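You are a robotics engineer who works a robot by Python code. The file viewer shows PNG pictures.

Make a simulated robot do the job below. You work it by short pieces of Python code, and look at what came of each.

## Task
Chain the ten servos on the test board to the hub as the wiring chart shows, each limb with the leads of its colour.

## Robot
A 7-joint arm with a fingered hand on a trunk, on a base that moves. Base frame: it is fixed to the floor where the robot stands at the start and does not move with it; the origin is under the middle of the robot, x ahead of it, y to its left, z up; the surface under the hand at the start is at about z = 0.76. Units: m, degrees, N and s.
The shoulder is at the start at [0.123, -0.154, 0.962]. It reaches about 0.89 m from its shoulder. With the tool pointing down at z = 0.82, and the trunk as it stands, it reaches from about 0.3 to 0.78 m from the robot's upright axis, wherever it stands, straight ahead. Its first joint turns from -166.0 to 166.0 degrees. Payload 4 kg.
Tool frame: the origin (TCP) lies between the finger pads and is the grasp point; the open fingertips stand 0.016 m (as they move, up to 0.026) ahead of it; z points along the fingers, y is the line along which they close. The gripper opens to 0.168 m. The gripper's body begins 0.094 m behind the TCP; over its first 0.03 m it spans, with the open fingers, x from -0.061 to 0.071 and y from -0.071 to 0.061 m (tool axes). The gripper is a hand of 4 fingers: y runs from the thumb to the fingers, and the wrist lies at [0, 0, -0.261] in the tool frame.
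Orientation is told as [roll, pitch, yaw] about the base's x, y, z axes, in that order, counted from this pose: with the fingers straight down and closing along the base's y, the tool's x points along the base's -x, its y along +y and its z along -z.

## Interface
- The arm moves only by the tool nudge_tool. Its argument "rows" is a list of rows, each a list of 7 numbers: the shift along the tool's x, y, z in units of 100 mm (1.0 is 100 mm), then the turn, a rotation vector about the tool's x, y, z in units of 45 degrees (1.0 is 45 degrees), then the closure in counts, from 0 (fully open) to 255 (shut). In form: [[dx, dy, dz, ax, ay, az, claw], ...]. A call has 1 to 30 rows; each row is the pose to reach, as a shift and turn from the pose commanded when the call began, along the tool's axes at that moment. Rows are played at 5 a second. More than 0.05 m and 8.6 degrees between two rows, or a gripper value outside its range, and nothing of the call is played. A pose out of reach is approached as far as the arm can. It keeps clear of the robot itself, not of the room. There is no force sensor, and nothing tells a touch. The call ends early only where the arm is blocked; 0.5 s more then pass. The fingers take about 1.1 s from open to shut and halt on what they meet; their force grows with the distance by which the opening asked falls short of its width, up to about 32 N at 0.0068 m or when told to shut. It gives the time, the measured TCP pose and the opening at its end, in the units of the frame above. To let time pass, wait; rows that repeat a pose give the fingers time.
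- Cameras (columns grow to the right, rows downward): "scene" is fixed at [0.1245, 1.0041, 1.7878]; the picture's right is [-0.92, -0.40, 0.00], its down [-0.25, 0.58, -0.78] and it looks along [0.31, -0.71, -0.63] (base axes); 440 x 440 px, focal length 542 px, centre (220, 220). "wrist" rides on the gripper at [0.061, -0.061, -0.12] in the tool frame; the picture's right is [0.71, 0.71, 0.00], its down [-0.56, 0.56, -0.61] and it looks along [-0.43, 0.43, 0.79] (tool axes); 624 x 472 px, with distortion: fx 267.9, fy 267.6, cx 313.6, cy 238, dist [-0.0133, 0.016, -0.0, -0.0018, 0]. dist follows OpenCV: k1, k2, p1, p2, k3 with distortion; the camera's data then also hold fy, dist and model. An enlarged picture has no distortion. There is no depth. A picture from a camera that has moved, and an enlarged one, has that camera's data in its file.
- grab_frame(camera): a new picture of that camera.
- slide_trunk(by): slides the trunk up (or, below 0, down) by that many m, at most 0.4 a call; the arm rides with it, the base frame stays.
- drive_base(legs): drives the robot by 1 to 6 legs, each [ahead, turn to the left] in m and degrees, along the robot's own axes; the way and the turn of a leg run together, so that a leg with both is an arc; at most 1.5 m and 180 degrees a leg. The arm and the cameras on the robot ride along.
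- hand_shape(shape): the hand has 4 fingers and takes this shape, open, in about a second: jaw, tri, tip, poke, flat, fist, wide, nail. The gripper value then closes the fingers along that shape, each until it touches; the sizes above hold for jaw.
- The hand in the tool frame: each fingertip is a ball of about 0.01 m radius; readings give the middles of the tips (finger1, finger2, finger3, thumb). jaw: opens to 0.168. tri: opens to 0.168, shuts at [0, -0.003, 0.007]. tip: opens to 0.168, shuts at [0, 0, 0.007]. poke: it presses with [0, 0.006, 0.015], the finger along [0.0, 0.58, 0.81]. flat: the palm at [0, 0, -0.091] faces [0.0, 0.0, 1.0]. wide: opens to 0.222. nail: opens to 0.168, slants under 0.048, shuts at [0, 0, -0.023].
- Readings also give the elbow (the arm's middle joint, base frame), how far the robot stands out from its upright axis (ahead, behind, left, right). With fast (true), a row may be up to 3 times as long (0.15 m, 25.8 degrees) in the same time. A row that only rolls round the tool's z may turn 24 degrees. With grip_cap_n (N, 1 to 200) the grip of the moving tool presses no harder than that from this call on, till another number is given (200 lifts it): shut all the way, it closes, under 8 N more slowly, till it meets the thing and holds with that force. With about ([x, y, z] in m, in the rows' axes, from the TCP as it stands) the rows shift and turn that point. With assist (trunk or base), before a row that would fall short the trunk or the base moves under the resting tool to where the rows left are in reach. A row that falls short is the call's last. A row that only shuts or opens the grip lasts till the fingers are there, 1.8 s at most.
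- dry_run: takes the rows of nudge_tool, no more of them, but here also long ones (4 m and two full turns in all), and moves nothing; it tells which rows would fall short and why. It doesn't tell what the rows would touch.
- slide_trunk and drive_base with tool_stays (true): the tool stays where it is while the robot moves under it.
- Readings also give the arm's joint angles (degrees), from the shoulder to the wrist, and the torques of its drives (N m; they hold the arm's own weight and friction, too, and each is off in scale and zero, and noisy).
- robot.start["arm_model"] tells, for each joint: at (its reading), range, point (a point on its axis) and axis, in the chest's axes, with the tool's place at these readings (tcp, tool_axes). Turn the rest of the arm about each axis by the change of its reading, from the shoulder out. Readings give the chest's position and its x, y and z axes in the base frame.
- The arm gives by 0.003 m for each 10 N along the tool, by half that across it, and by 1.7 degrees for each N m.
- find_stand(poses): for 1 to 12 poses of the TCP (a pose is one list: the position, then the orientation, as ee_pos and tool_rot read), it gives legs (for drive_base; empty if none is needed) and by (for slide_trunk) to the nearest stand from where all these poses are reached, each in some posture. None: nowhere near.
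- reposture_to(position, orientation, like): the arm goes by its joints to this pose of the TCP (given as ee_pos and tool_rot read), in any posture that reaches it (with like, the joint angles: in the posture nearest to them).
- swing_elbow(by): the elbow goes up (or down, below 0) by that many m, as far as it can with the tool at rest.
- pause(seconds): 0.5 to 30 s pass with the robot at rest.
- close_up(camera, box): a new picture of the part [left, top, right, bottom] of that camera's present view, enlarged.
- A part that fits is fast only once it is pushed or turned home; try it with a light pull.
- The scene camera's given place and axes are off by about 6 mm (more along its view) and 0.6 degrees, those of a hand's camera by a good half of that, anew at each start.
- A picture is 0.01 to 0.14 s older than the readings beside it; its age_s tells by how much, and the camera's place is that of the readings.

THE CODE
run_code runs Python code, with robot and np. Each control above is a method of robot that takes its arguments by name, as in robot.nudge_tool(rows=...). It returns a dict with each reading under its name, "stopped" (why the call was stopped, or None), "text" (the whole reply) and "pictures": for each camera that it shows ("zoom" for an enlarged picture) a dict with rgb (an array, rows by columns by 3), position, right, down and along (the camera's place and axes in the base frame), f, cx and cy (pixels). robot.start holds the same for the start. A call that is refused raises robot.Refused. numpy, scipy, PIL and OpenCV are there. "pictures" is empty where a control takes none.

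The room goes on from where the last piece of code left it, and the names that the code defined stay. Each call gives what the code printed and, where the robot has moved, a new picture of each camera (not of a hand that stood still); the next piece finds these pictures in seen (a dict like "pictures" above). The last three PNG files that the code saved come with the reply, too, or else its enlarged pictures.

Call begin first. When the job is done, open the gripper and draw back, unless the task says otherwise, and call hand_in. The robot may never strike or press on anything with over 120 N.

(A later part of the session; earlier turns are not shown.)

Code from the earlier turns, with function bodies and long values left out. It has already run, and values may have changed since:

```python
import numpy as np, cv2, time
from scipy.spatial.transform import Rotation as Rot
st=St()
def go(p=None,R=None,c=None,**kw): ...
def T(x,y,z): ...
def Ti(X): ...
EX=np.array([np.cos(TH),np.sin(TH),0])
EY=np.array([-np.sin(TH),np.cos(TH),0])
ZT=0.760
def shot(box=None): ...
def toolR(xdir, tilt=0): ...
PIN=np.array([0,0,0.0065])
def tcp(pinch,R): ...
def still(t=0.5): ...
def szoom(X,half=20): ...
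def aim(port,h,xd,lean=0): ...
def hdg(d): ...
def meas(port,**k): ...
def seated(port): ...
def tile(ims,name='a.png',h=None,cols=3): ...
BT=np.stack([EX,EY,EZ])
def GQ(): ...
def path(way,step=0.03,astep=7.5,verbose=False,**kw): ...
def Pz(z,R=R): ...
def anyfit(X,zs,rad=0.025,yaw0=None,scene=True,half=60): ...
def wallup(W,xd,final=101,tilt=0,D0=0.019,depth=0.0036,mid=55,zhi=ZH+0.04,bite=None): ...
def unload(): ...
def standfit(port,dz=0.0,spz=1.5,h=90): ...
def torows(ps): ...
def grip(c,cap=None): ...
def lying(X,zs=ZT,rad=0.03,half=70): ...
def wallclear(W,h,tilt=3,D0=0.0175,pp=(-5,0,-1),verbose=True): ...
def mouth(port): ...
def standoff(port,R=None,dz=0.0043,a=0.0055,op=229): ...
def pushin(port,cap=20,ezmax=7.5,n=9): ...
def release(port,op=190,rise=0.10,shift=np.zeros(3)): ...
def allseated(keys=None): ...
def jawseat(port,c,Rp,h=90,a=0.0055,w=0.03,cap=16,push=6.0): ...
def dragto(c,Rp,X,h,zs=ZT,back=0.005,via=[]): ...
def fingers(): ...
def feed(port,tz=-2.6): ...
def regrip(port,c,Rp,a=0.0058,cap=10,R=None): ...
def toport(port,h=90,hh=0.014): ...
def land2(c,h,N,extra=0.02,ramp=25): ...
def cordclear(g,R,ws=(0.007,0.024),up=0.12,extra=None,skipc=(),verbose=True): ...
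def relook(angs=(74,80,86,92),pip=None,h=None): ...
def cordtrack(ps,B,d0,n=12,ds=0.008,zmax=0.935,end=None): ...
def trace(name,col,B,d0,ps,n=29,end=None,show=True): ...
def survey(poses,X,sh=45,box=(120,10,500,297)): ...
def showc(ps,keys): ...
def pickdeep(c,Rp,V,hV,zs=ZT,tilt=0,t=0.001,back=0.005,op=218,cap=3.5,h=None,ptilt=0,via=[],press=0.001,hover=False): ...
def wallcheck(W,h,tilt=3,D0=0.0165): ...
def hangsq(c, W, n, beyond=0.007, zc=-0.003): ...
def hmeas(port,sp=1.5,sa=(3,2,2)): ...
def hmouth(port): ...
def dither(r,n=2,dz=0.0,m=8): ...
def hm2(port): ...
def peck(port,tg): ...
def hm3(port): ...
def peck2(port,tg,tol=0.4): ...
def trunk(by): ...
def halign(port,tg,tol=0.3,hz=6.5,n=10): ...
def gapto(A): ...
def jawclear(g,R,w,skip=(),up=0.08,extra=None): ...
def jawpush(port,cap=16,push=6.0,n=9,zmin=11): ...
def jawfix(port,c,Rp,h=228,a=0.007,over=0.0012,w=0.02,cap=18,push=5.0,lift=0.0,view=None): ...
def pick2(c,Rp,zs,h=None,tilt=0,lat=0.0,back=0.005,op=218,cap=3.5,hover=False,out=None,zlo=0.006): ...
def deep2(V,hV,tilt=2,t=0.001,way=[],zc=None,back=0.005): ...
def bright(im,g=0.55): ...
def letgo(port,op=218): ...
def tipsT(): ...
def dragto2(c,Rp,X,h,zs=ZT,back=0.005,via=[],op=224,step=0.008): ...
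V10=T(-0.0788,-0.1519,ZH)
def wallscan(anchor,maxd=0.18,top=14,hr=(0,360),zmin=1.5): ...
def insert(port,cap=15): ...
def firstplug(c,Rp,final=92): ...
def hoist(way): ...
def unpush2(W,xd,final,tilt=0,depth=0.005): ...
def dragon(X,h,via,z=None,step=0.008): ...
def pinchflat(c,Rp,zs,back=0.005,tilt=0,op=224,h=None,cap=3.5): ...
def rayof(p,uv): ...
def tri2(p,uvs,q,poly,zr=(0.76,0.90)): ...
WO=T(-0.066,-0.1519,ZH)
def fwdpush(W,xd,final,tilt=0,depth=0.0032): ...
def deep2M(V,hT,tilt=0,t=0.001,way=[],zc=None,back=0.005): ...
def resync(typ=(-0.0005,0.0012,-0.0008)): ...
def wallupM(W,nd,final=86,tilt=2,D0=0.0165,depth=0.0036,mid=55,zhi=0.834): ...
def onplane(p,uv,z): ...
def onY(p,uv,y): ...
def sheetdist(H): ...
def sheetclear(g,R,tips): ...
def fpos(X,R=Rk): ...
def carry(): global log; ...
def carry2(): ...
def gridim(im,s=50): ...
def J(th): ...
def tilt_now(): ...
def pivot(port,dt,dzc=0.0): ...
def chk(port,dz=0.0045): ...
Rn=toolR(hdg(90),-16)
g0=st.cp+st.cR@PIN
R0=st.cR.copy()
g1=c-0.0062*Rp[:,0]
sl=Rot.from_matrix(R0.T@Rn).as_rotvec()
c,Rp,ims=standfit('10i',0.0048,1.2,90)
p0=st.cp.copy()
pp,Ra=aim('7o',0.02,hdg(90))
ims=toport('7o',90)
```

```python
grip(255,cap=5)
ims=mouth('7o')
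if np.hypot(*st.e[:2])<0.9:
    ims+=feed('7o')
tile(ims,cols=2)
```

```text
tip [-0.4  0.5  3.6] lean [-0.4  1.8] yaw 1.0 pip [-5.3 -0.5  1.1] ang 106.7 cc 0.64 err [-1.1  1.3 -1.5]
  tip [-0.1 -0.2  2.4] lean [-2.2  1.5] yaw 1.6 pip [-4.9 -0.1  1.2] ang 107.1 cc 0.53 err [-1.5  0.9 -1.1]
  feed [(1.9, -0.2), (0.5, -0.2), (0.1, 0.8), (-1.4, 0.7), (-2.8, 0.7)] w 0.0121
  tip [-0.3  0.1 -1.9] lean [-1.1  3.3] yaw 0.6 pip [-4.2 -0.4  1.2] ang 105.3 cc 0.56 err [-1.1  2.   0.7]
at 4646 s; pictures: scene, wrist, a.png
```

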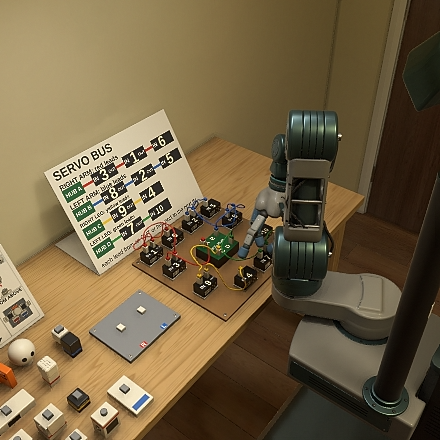

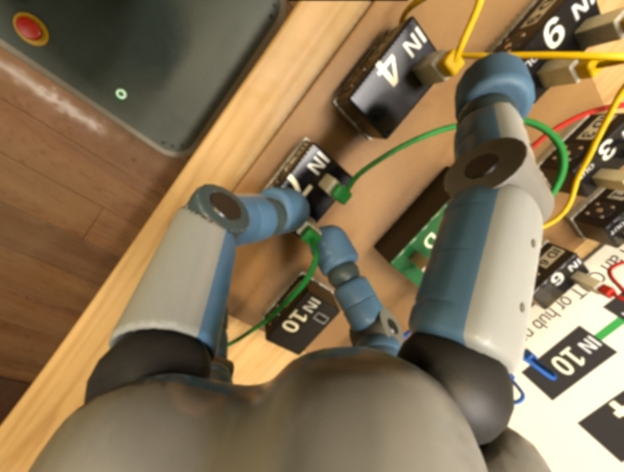

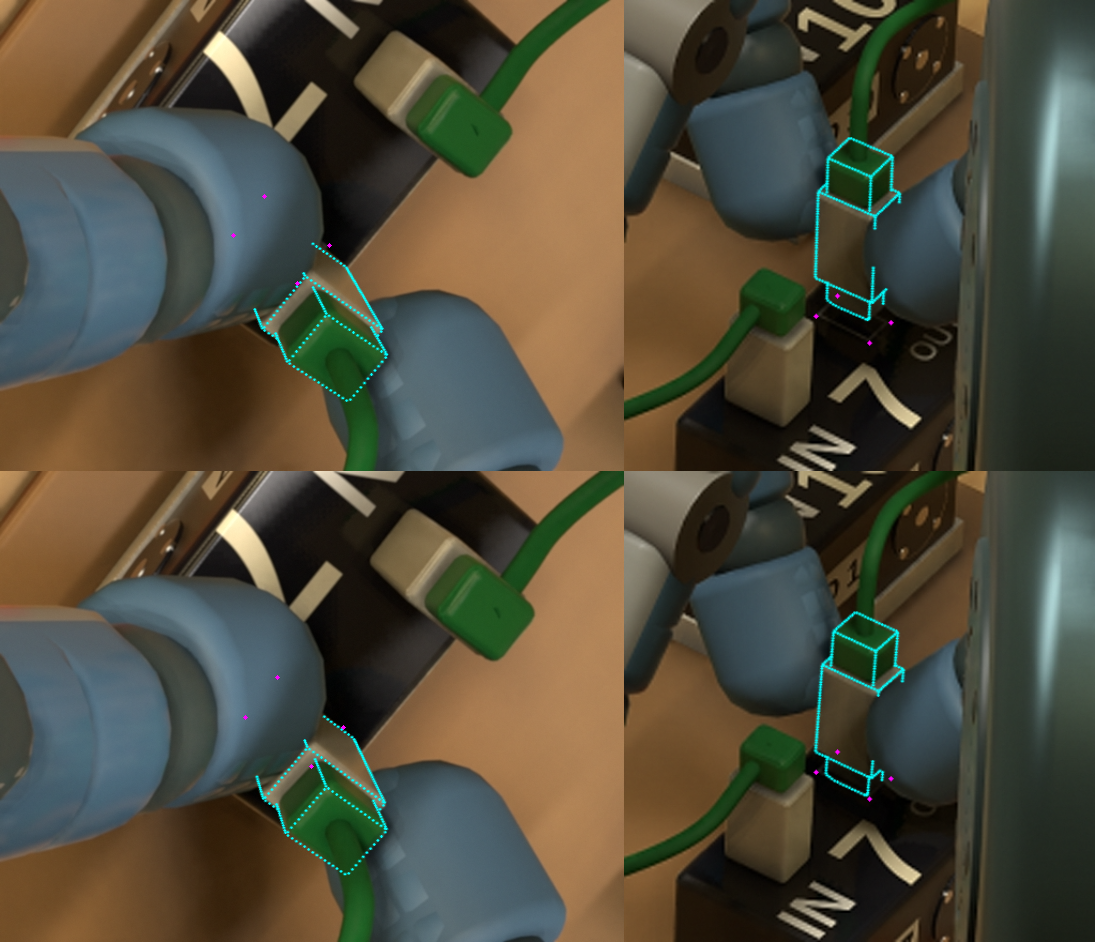

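```python
go(st.cp+0.0008*EY); st.dz=0.005
c,Rp,ims=pushin('7o',cap=16)
tile(ims+[shot()['rgb']],cols=3)
```

```text
ez 1.6 hp 18.1 tip [-0.2 -0.  -2.3] lean [-1.7  1.3] yaw 1.0 w 0.0118
  ez 3.1 hp 17.8 tip [-0.2  0.  -2.4] lean [-1.8  3.4] yaw 0.9 w 0.0119
  ez 2.2 hp 15.1 tip [ 0.3  0.1 -6.4] lean [-0.7  1.8] yaw 0.4 w 0.0119
  ez 1.4 hp 12.5 tip [ 0.6 -0.3 -7.7] lean [0.3 1.5] yaw -0.5 w 0.012
  ez 3.3 hp 12.6 tip [ 0.6 -0.3 -7.5] lean [-0.  -0.1] yaw 0.4 w 0.0121
  ez 4.8 hp 12.3 tip [ 0.6 -0.2 -7.5] lean [0.1 0.2] yaw 0.6 w 0.0122
at 4655 s; pictures: scene, wrist, a.png
```

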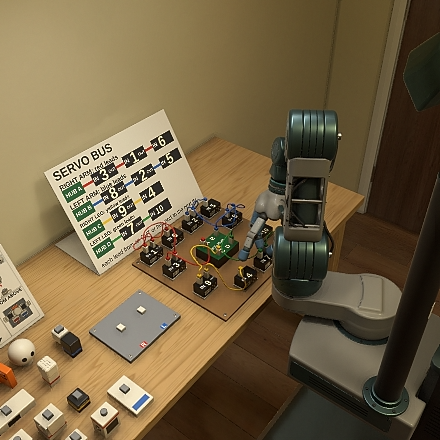

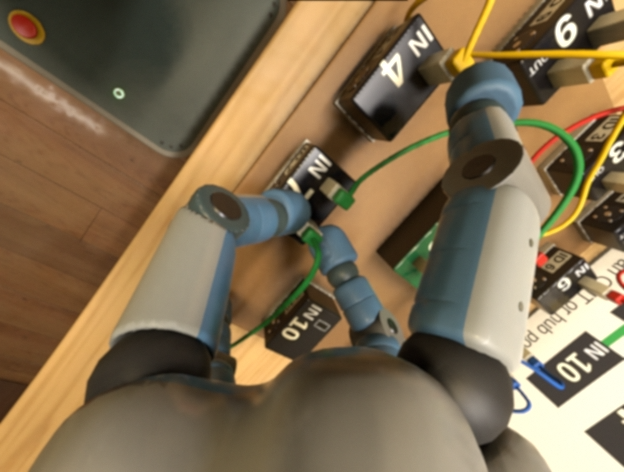

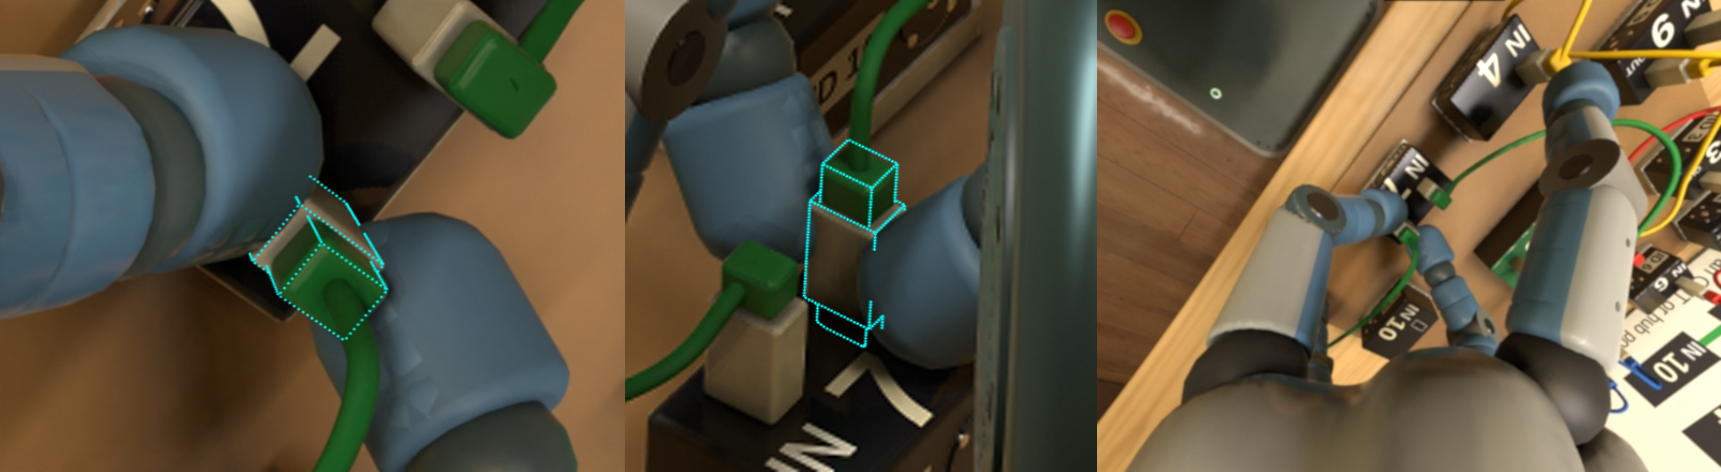

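```python
letgo('7o',op=222)
a=shot()
path([(st.cp+[0,0,0.02],None,222,0.005)]); still(); b=shot()
ims=seated('7o')
tile([a['rgb'],b['rgb'],szoom(T(-0.11,-0.12,0.82),40)['rgb']]+ims,cols=2)
```

```text
7o seat dz 1.1 tilt [ 0.3 -6.2  3.5] fit 0.83 0.5
at 4662 s; pictures: scene, wrist, a.png
```

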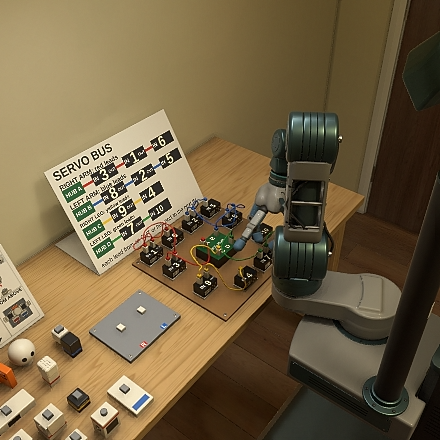

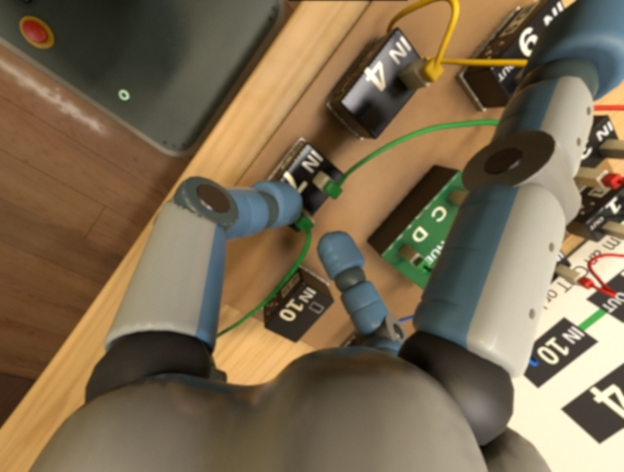

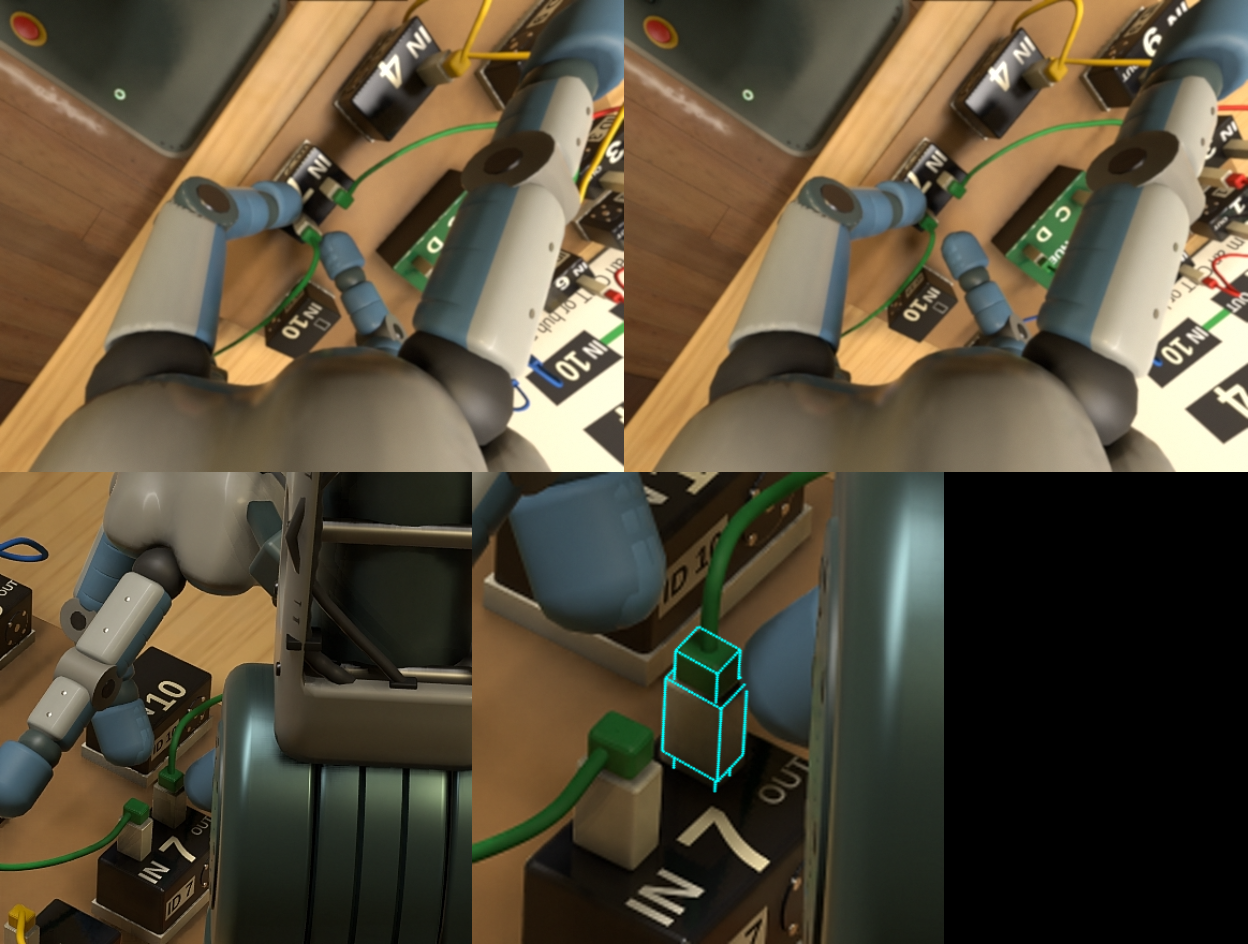

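```python
path([(st.cp+[0,0,0.022]+0.006*EX,None,222,0.006)]); still(); a=shot(); z=szoom(T(-0.11,-0.10,0.83),30)
path([(st.cp+[0,0,0.022]+0.006*EX,None,222,0.006)]); still(); b=shot(); z2=szoom(T(-0.11,-0.10,0.83),30)
print(tipsT())
tile([a['rgb'],z['rgb'],b['rgb'],z2['rgb']],cols=2)
```

```text
[[-97, 57, 939], [-85, -56, 882], [-111, -178, 861], [-125, -54, 882]]
at 4666 s; pictures: scene, wrist, a.png
```

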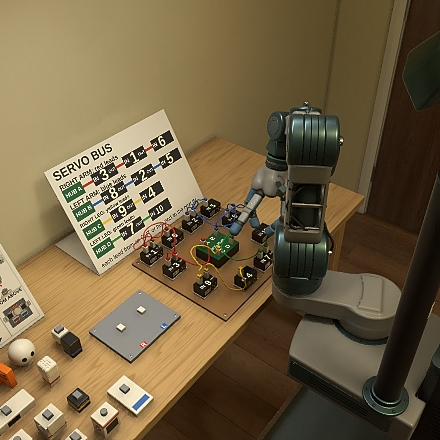

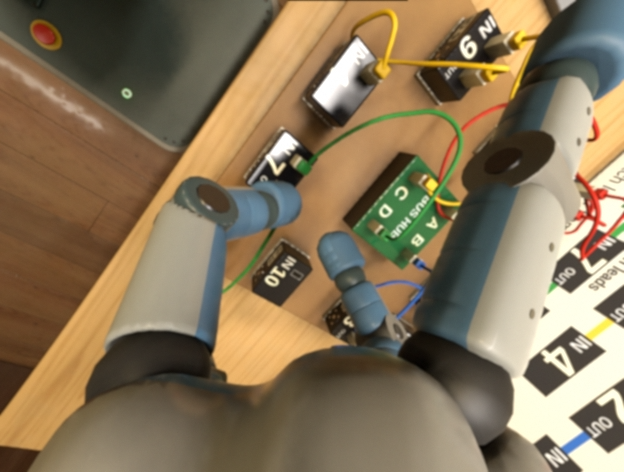

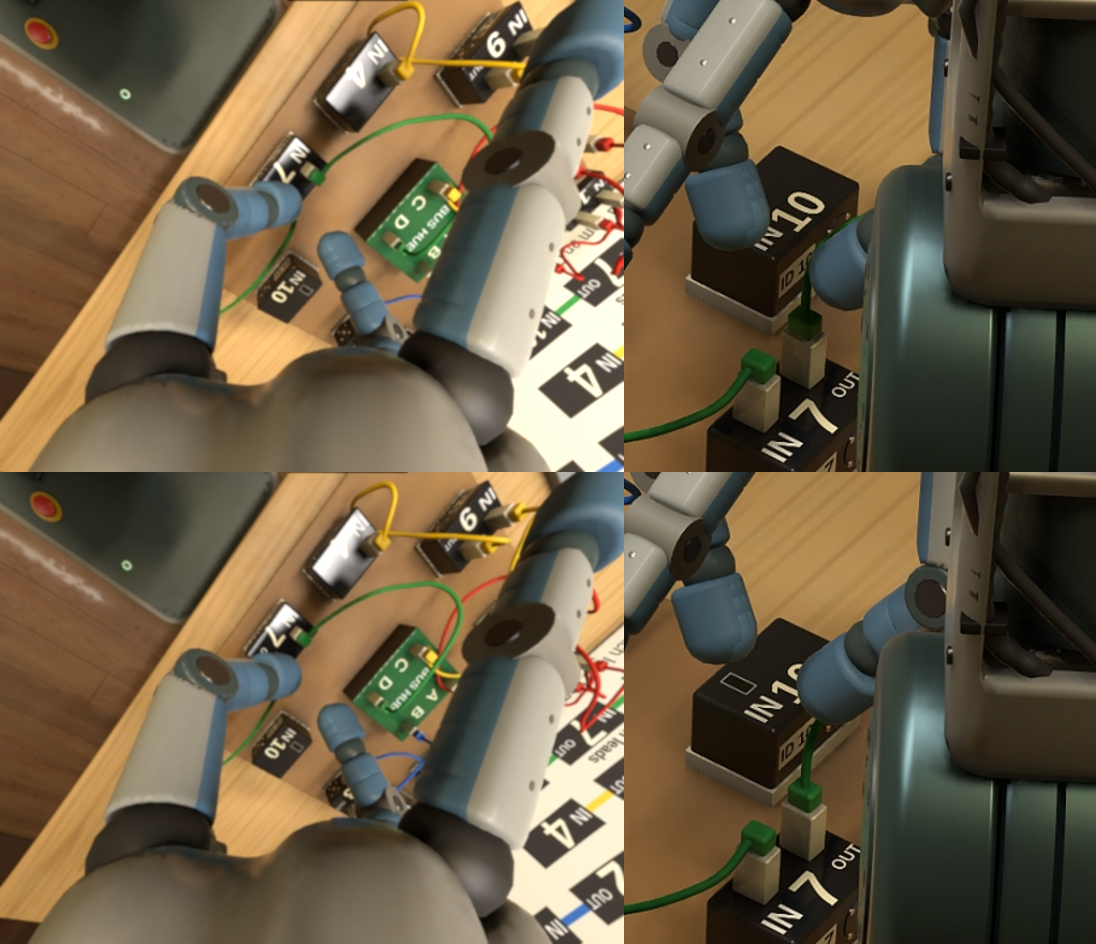

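```python
path([(st.cp+[0,0,0.04],None,222,0.012),(T(-0.08,-0.14,0.96),toolR(hdg(75)),224,0.016),(T(-0.06,-0.22,0.94),toolR(hdg(45)),224,0.016)],astep=6); still()
print(st.r['joint angles'])
a=shot(); tile([a['rgb']]+seated('7o'))
```

```text
[-19.1, 71.2, 7.1, 98.7, 0.4, 74.4, -6.8]
7o seat dz -0.2 tilt [ 1.6 -0.7  0.1] fit 1.19 0.8
at 4670 s; pictures: scene, wrist, a.png
```

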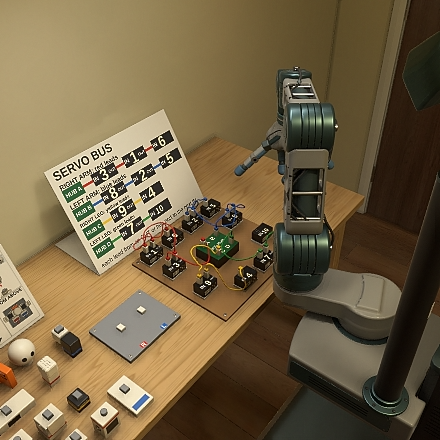

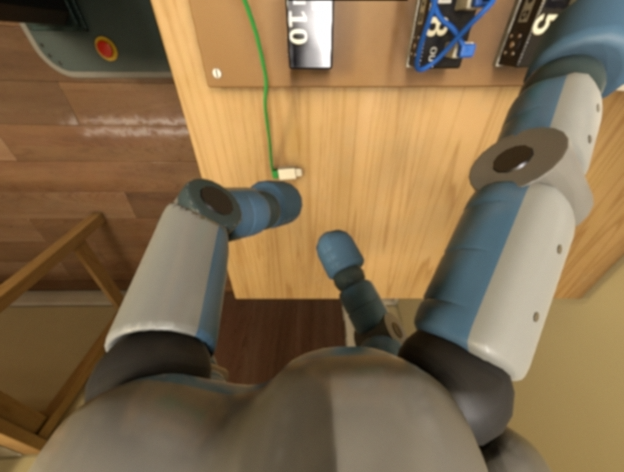

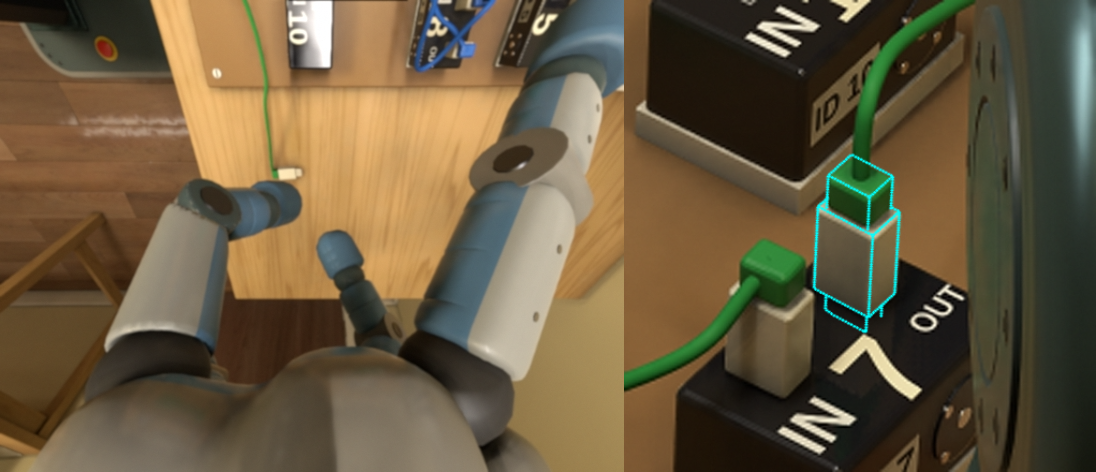

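```python
X=onplane(a,(289,174),ZT+0.006); print(Ti(X))
Rh=toolR(hdg(5))
path([(tcp(X-0.02*hdg(5)+[0,0,0.13],Rh),Rh,224,0.016),(tcp(X-0.025*hdg(5)+[0,0,0.085],Rh),Rh,224,0.012)],astep=6); still()
print(np.round(BT@(st.p-st.cp)*1000,1),np.round(np.degrees(Rot.from_matrix(st.R@st.cR.T).as_rotvec()),2),st.r['joint angles'])
c,Rp,ims=lying(X,rad=0.012); c3,R3,i3=anyfit(c,ZT,0.006,scene=False)
tile(ims+i3+[shot()['rgb']])
```

```text
[-0.0874 -0.2614  0.766 ]
[-1.2  2.6 -0.5] [-0.13 -0.18 -0.09] [-17.0, 80.1, 12.1, 109.4, -0.2, 58.4, 22.6]
plug at [-0.0894 -0.2595  0.7639] heading in table frame 4.0 fit 0.84 2.03 0.94
 plug [-0.0896 -0.2604  0.7636] hdg 3.2 slope 7.6 width elev -13.8 normal elev 74.1
  fit 2.2 3.18 side False
at 4673 s; pictures: scene, wrist, a.png
```

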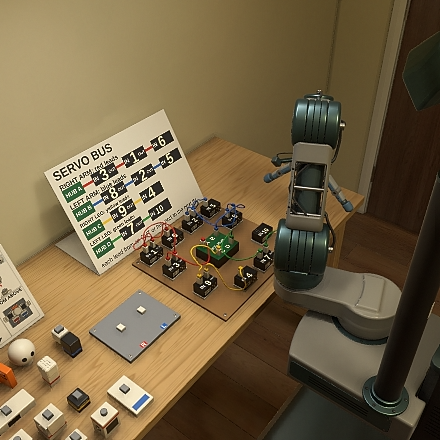

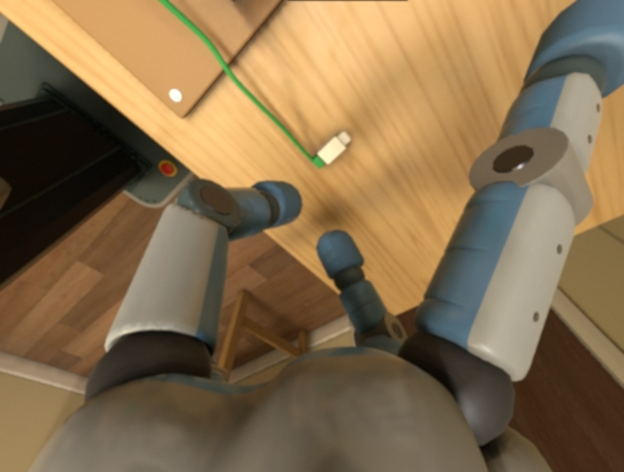

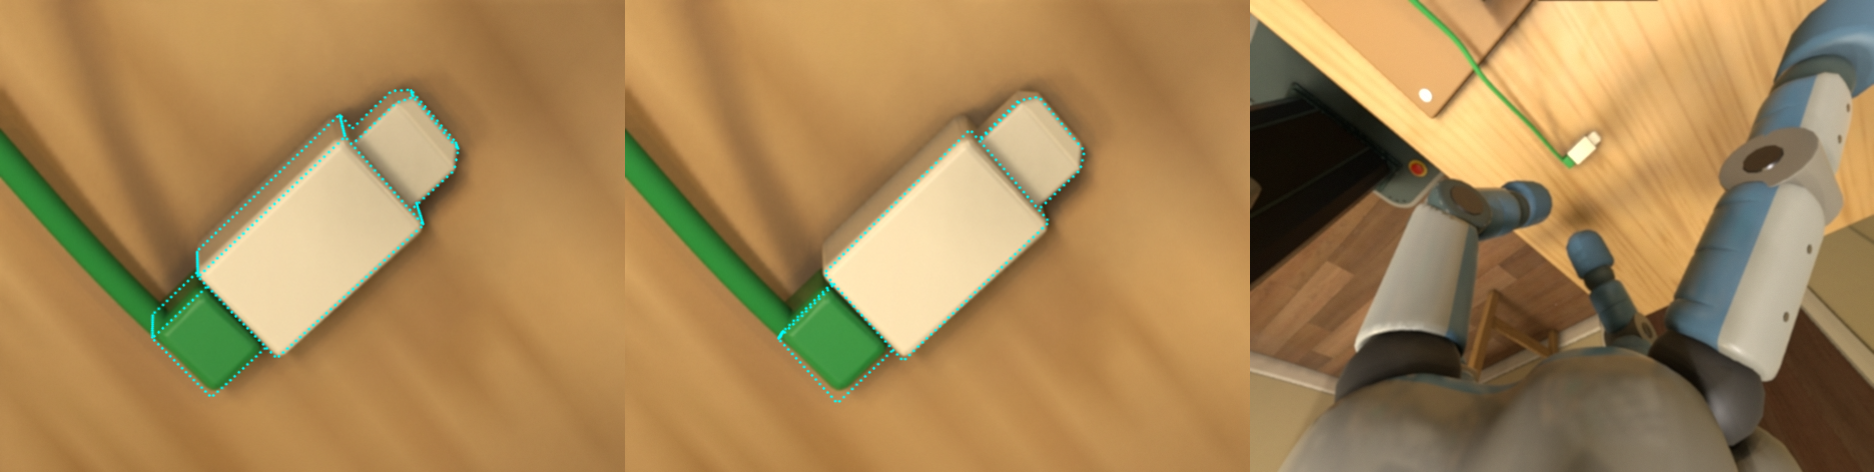

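```python
g,R=pinchflat(c,Rp,ZT,back=0.0055)
ims=[]
if st.w>0.006:
    ims=deep2(V10,47,tilt=-2,t=0.0002,way=[(st.cp+[0,0,0.008]+0.002*EY,None,255,0.005),(T(-0.10,-0.25,0.81),toolR(hdg(20)),255,0.014),(T(-0.11,-0.225,0.838),toolR(hdg(56),-2),255,0.014),(T(-0.09,-0.17,0.838),toolR(hdg(50),-2),255,0.016)],back=0.0055)
tile(ims+[shot()['rgb']],cols=2)
```

```text
pinch err [0.7 0.6 0.8] w 0.0181 [[14.1, 4.6], [-15.0, 5.2]]
  w 0.0183
  w 0.0183
  w 0.0183
  w 0.0183
 deepen err [-1.1  1.2  1.1] 0.0183 0.0055
fit 1.88 0.75 {'pip': array([-4.6, -0.1, -1.1]), 'ang': -0.9, 'skew': array([-3.5, -3.2]), 'down': -2.9} w 0.0061
at 4695 s; pictures: scene, wrist, a.png
```

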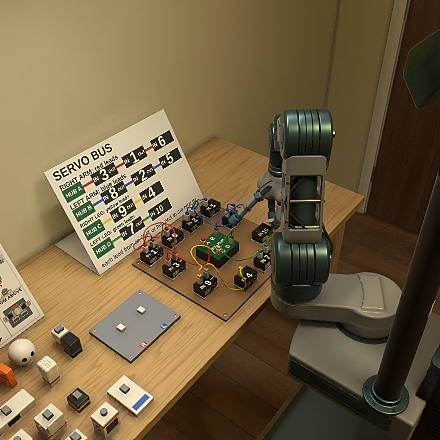

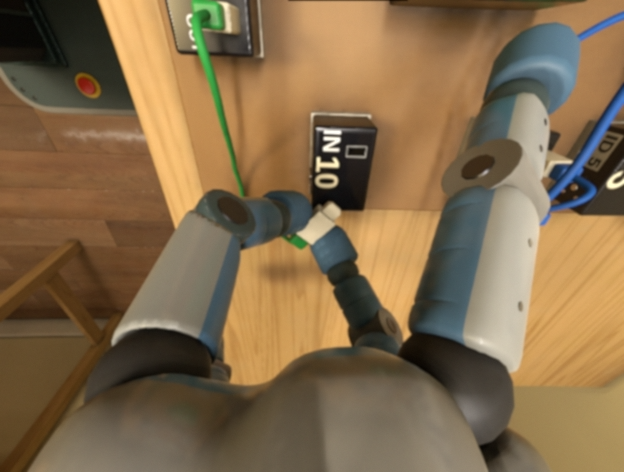

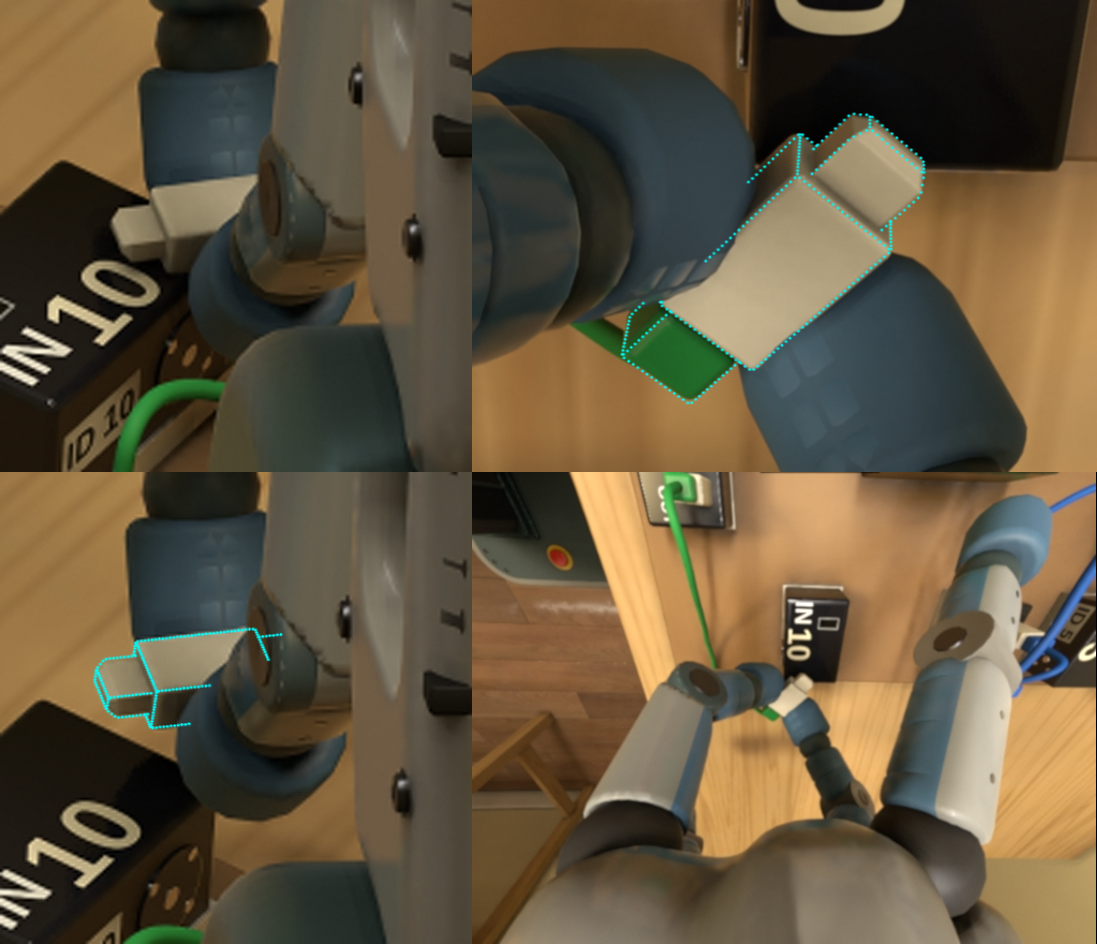

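```python
print(st.d, Ti(st.cp))
path([(T(-0.078,-0.172,0.836),toolR(hdg(68),0),255,0.008)],astep=5)
a=wallup(WO,hdg(90),90,2,0.0165,zhi=0.834); print(a)
ims=relook(); tile(ims+[shot()['rgb']])
```

```text
{'pip': array([-4.6, -0.1, -1.1]), 'ang': -0.9, 'skew': array([-3.5, -3.2]), 'down': -2.9} [-0.079  -0.1521  0.8322]
 wall err [-0.5  0.7 -0.2] 0.0056
90
fit 1.18 {'pip': array([-2.8,  1.1,  1.1]), 'ang': 79.4, 'skew': array([1. , 1.2]), 'down': 81.4} w 0.0056
at 4706 s; pictures: scene, wrist, a.png
```

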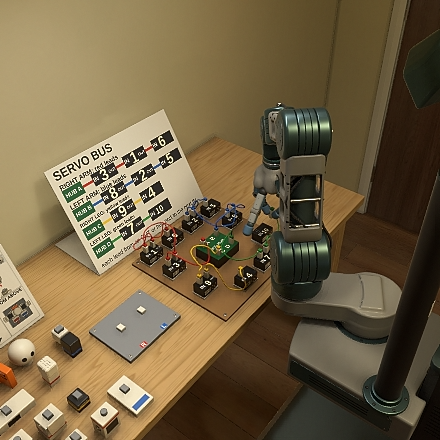

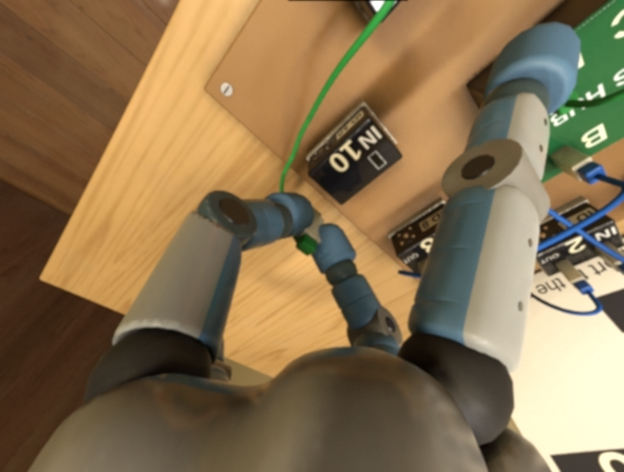

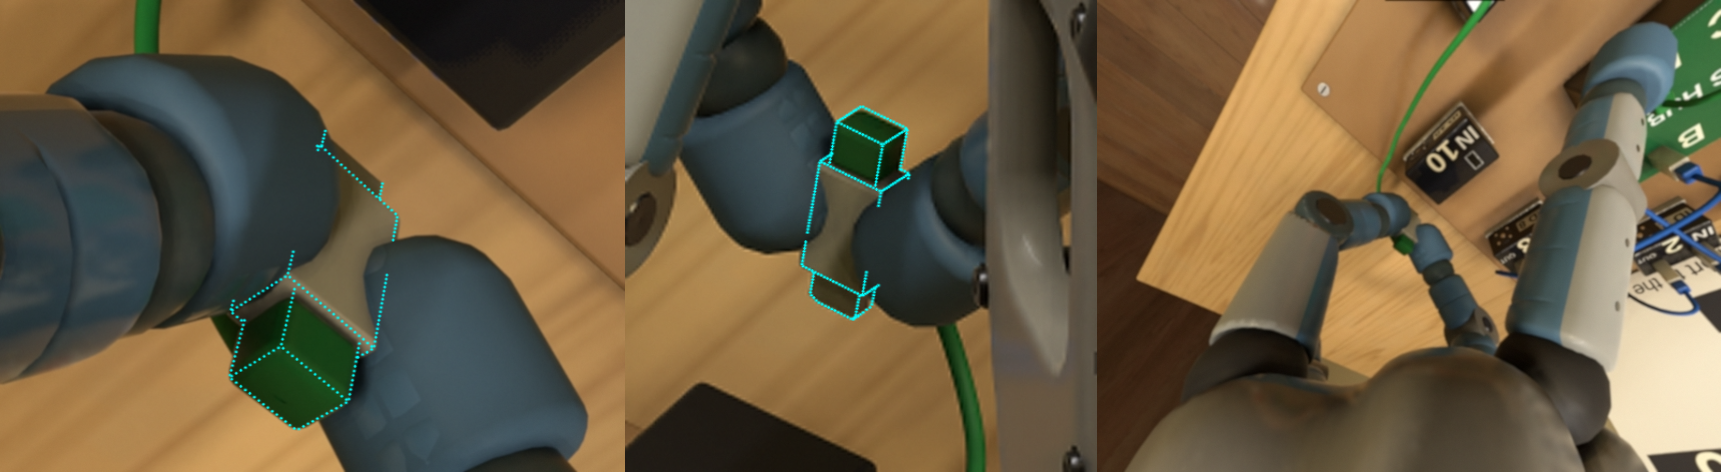

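```python
pp,Ra=aim('10i',0.012,hdg(90)); print(Ti(pp),Ti(st.cp))
path([(T(-0.060,-0.175,pp[2]),None,255,0.006),(T(Ti(pp)[0],-0.15,pp[2]),Ra,255,0.006),(pp,Ra,255,0.006)],astep=3); still()
a=shot(); z=szoom(T(-0.07,-0.13,0.81),25)
ims=meas('10i')
tile(ims+[a['rgb'],z['rgb']],cols=2)
```

```text
[-0.0549 -0.1093  0.8412] [-0.0653 -0.1604  0.8511]
  tip [-0.7  0.7 12.2] lean [-1.5 -0.6] yaw 0.6 pip [-2.5  1.8  1.2] ang 80.1 cc 0.45 err [1.4 1.  0.1]
at 4710 s; pictures: scene, wrist, a.png
```

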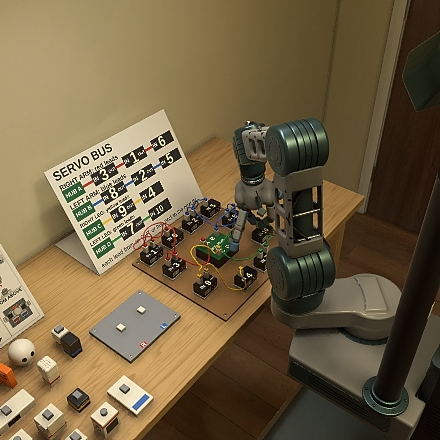

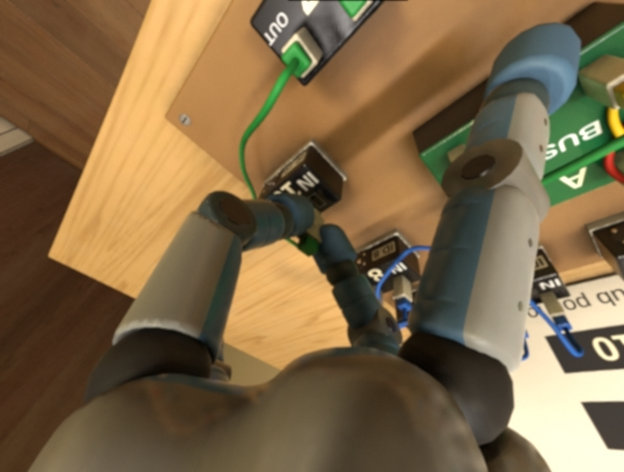

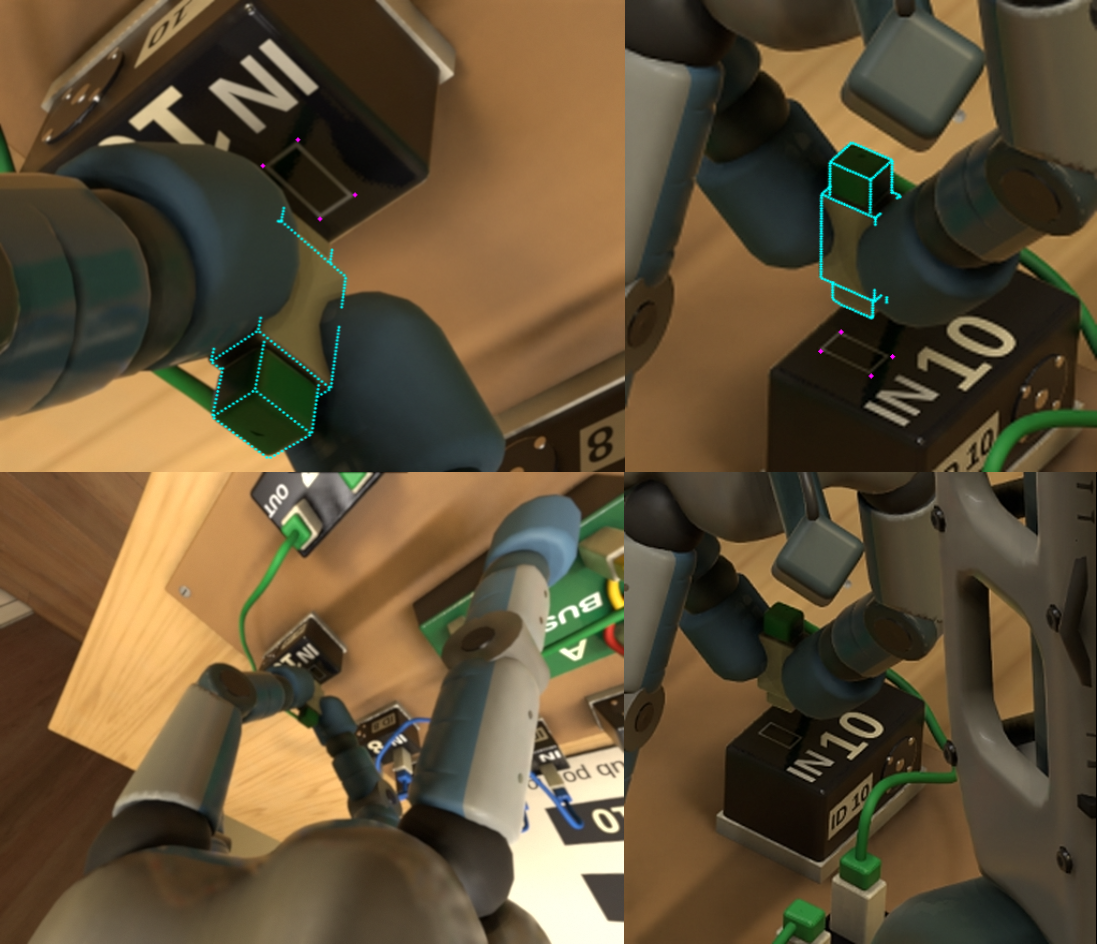

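```python
grip(255,cap=4.5)
ims=mouth('10i')
if np.hypot(*st.e[:2])<0.95:
    ims=feed('10i'); ims+=chk('10i',0.0045)
tile(ims,cols=2)
```

```text
tip [-1.1  0.6  3.3] lean [-2.1 -0.5] yaw 0.8 pip [-2.5  1.3  1. ] ang 79.9 cc 0.33 err [-0.  -0.1 -0.1]
  tip [-0.4  0.   1.9] lean [-1.5 -0.7] yaw 1.1 pip [-2.4  0.9  0.9] ang 80.1 cc 0.33 err [-0.7  0.4 -0.3]
  feed [(0.4, -0.4), (-0.9, -0.3), (-2.6, -0.6)] w 0.0051
  tip [ 0.6 -1.1 -2.9] lean [-0.8 -2.5] yaw 0.8 pip [-2.3  1.4  1.1] ang 82.0 cc 0.26 err [-0.8  2.2 -0.6]
tilt 10.6 tip [-0.  -0.9 -2.8] lean [-2.  -2.3] [-2.2  1.1  1. ] 81.8 err [-1.4  1.9 -0.6] fit 1.19 w 0.0051
at 4718 s; pictures: scene, wrist, a.png
```

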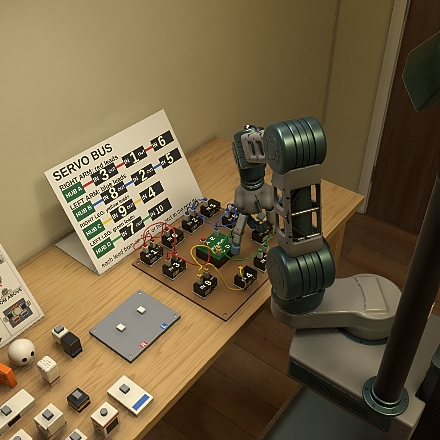

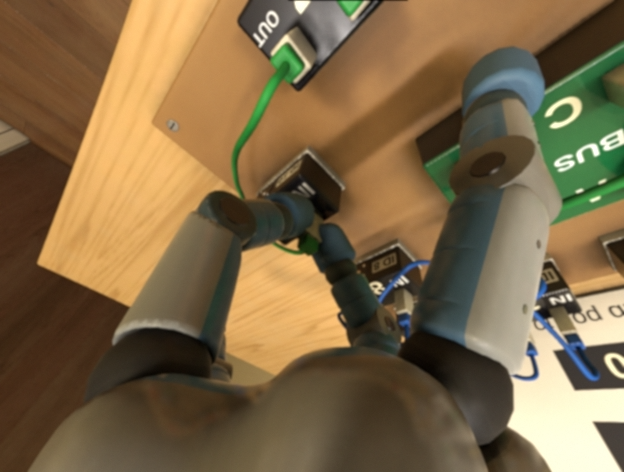

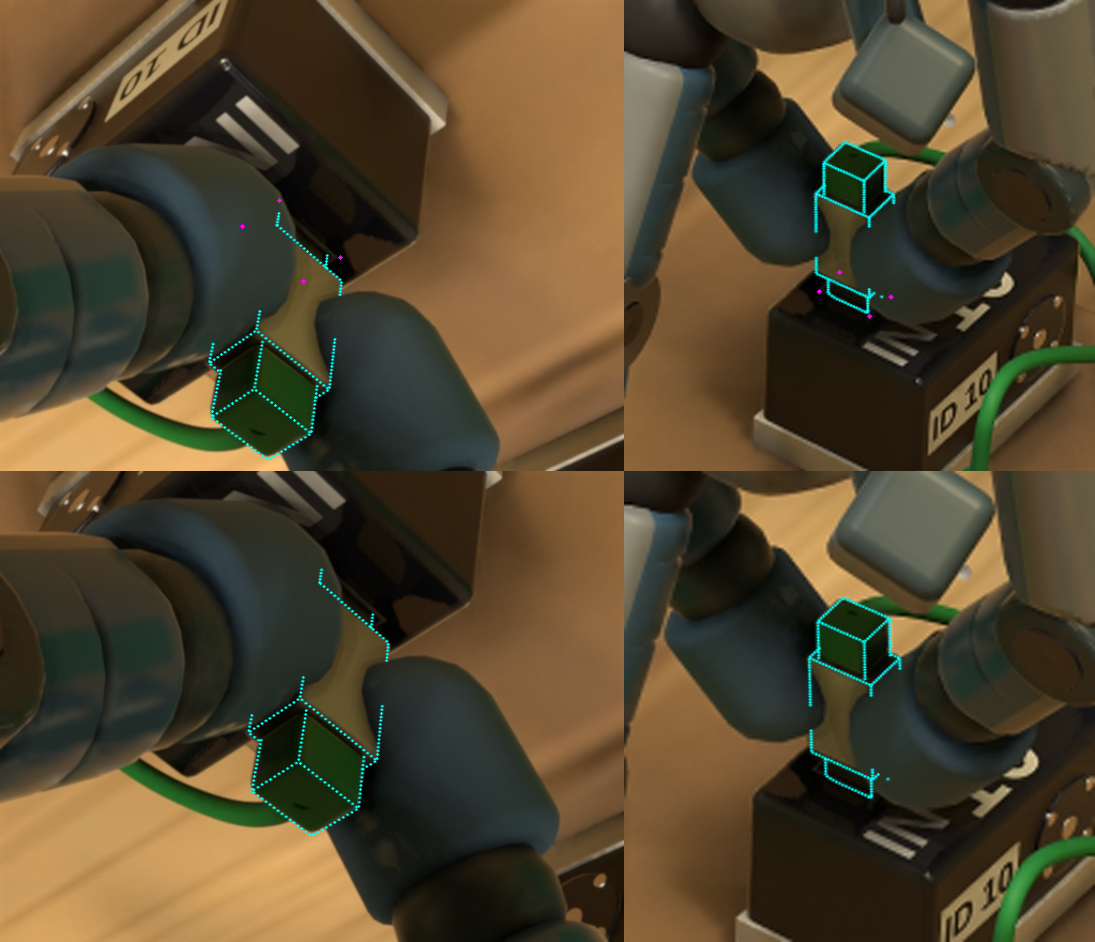

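```python
go(st.cp-0.0006*EY-0.0002*EX-[0,0,0.001]); still(); print(np.round(BT@(st.p-st.cp)*1000,1))
grip(255,cap=3); still(0.5)
c,Rp,ims=standoff('10i',toolR(hdg(90),-3),dz=0.0043,a=0.0058,op=229)
print(st.fit)
if st.fit>0.9:
    regrip('10i',c,Rp,a=0.0064,cap=8)
    ims+=chk('10i',0.0046)
tile(ims+[shot()['rgb']],cols=2)
```

```text
[-0.7 -0.1 -0.6]
  stand tip [ 0.   0.1 -1.4] rot [-2.8 -1.4  5.6] fit 1.24 0.81
1.2438428565669533
  regrip w 0.0101 {'pip': array([-5.2, -1.2, -0.1]), 'ang': 91.7, 'skew': array([-5.6, -2.9]), 'down': 84.2}
tilt -3.0 tip [ 0.3 -0.  -1.3] lean [-3.9  0.5] [-5.2  0.1 -0.3] 92.4 err [ 0.1  1.4 -2. ] fit 1.2 w 0.0101
at 4726 s; pictures: scene, wrist, a.png
```

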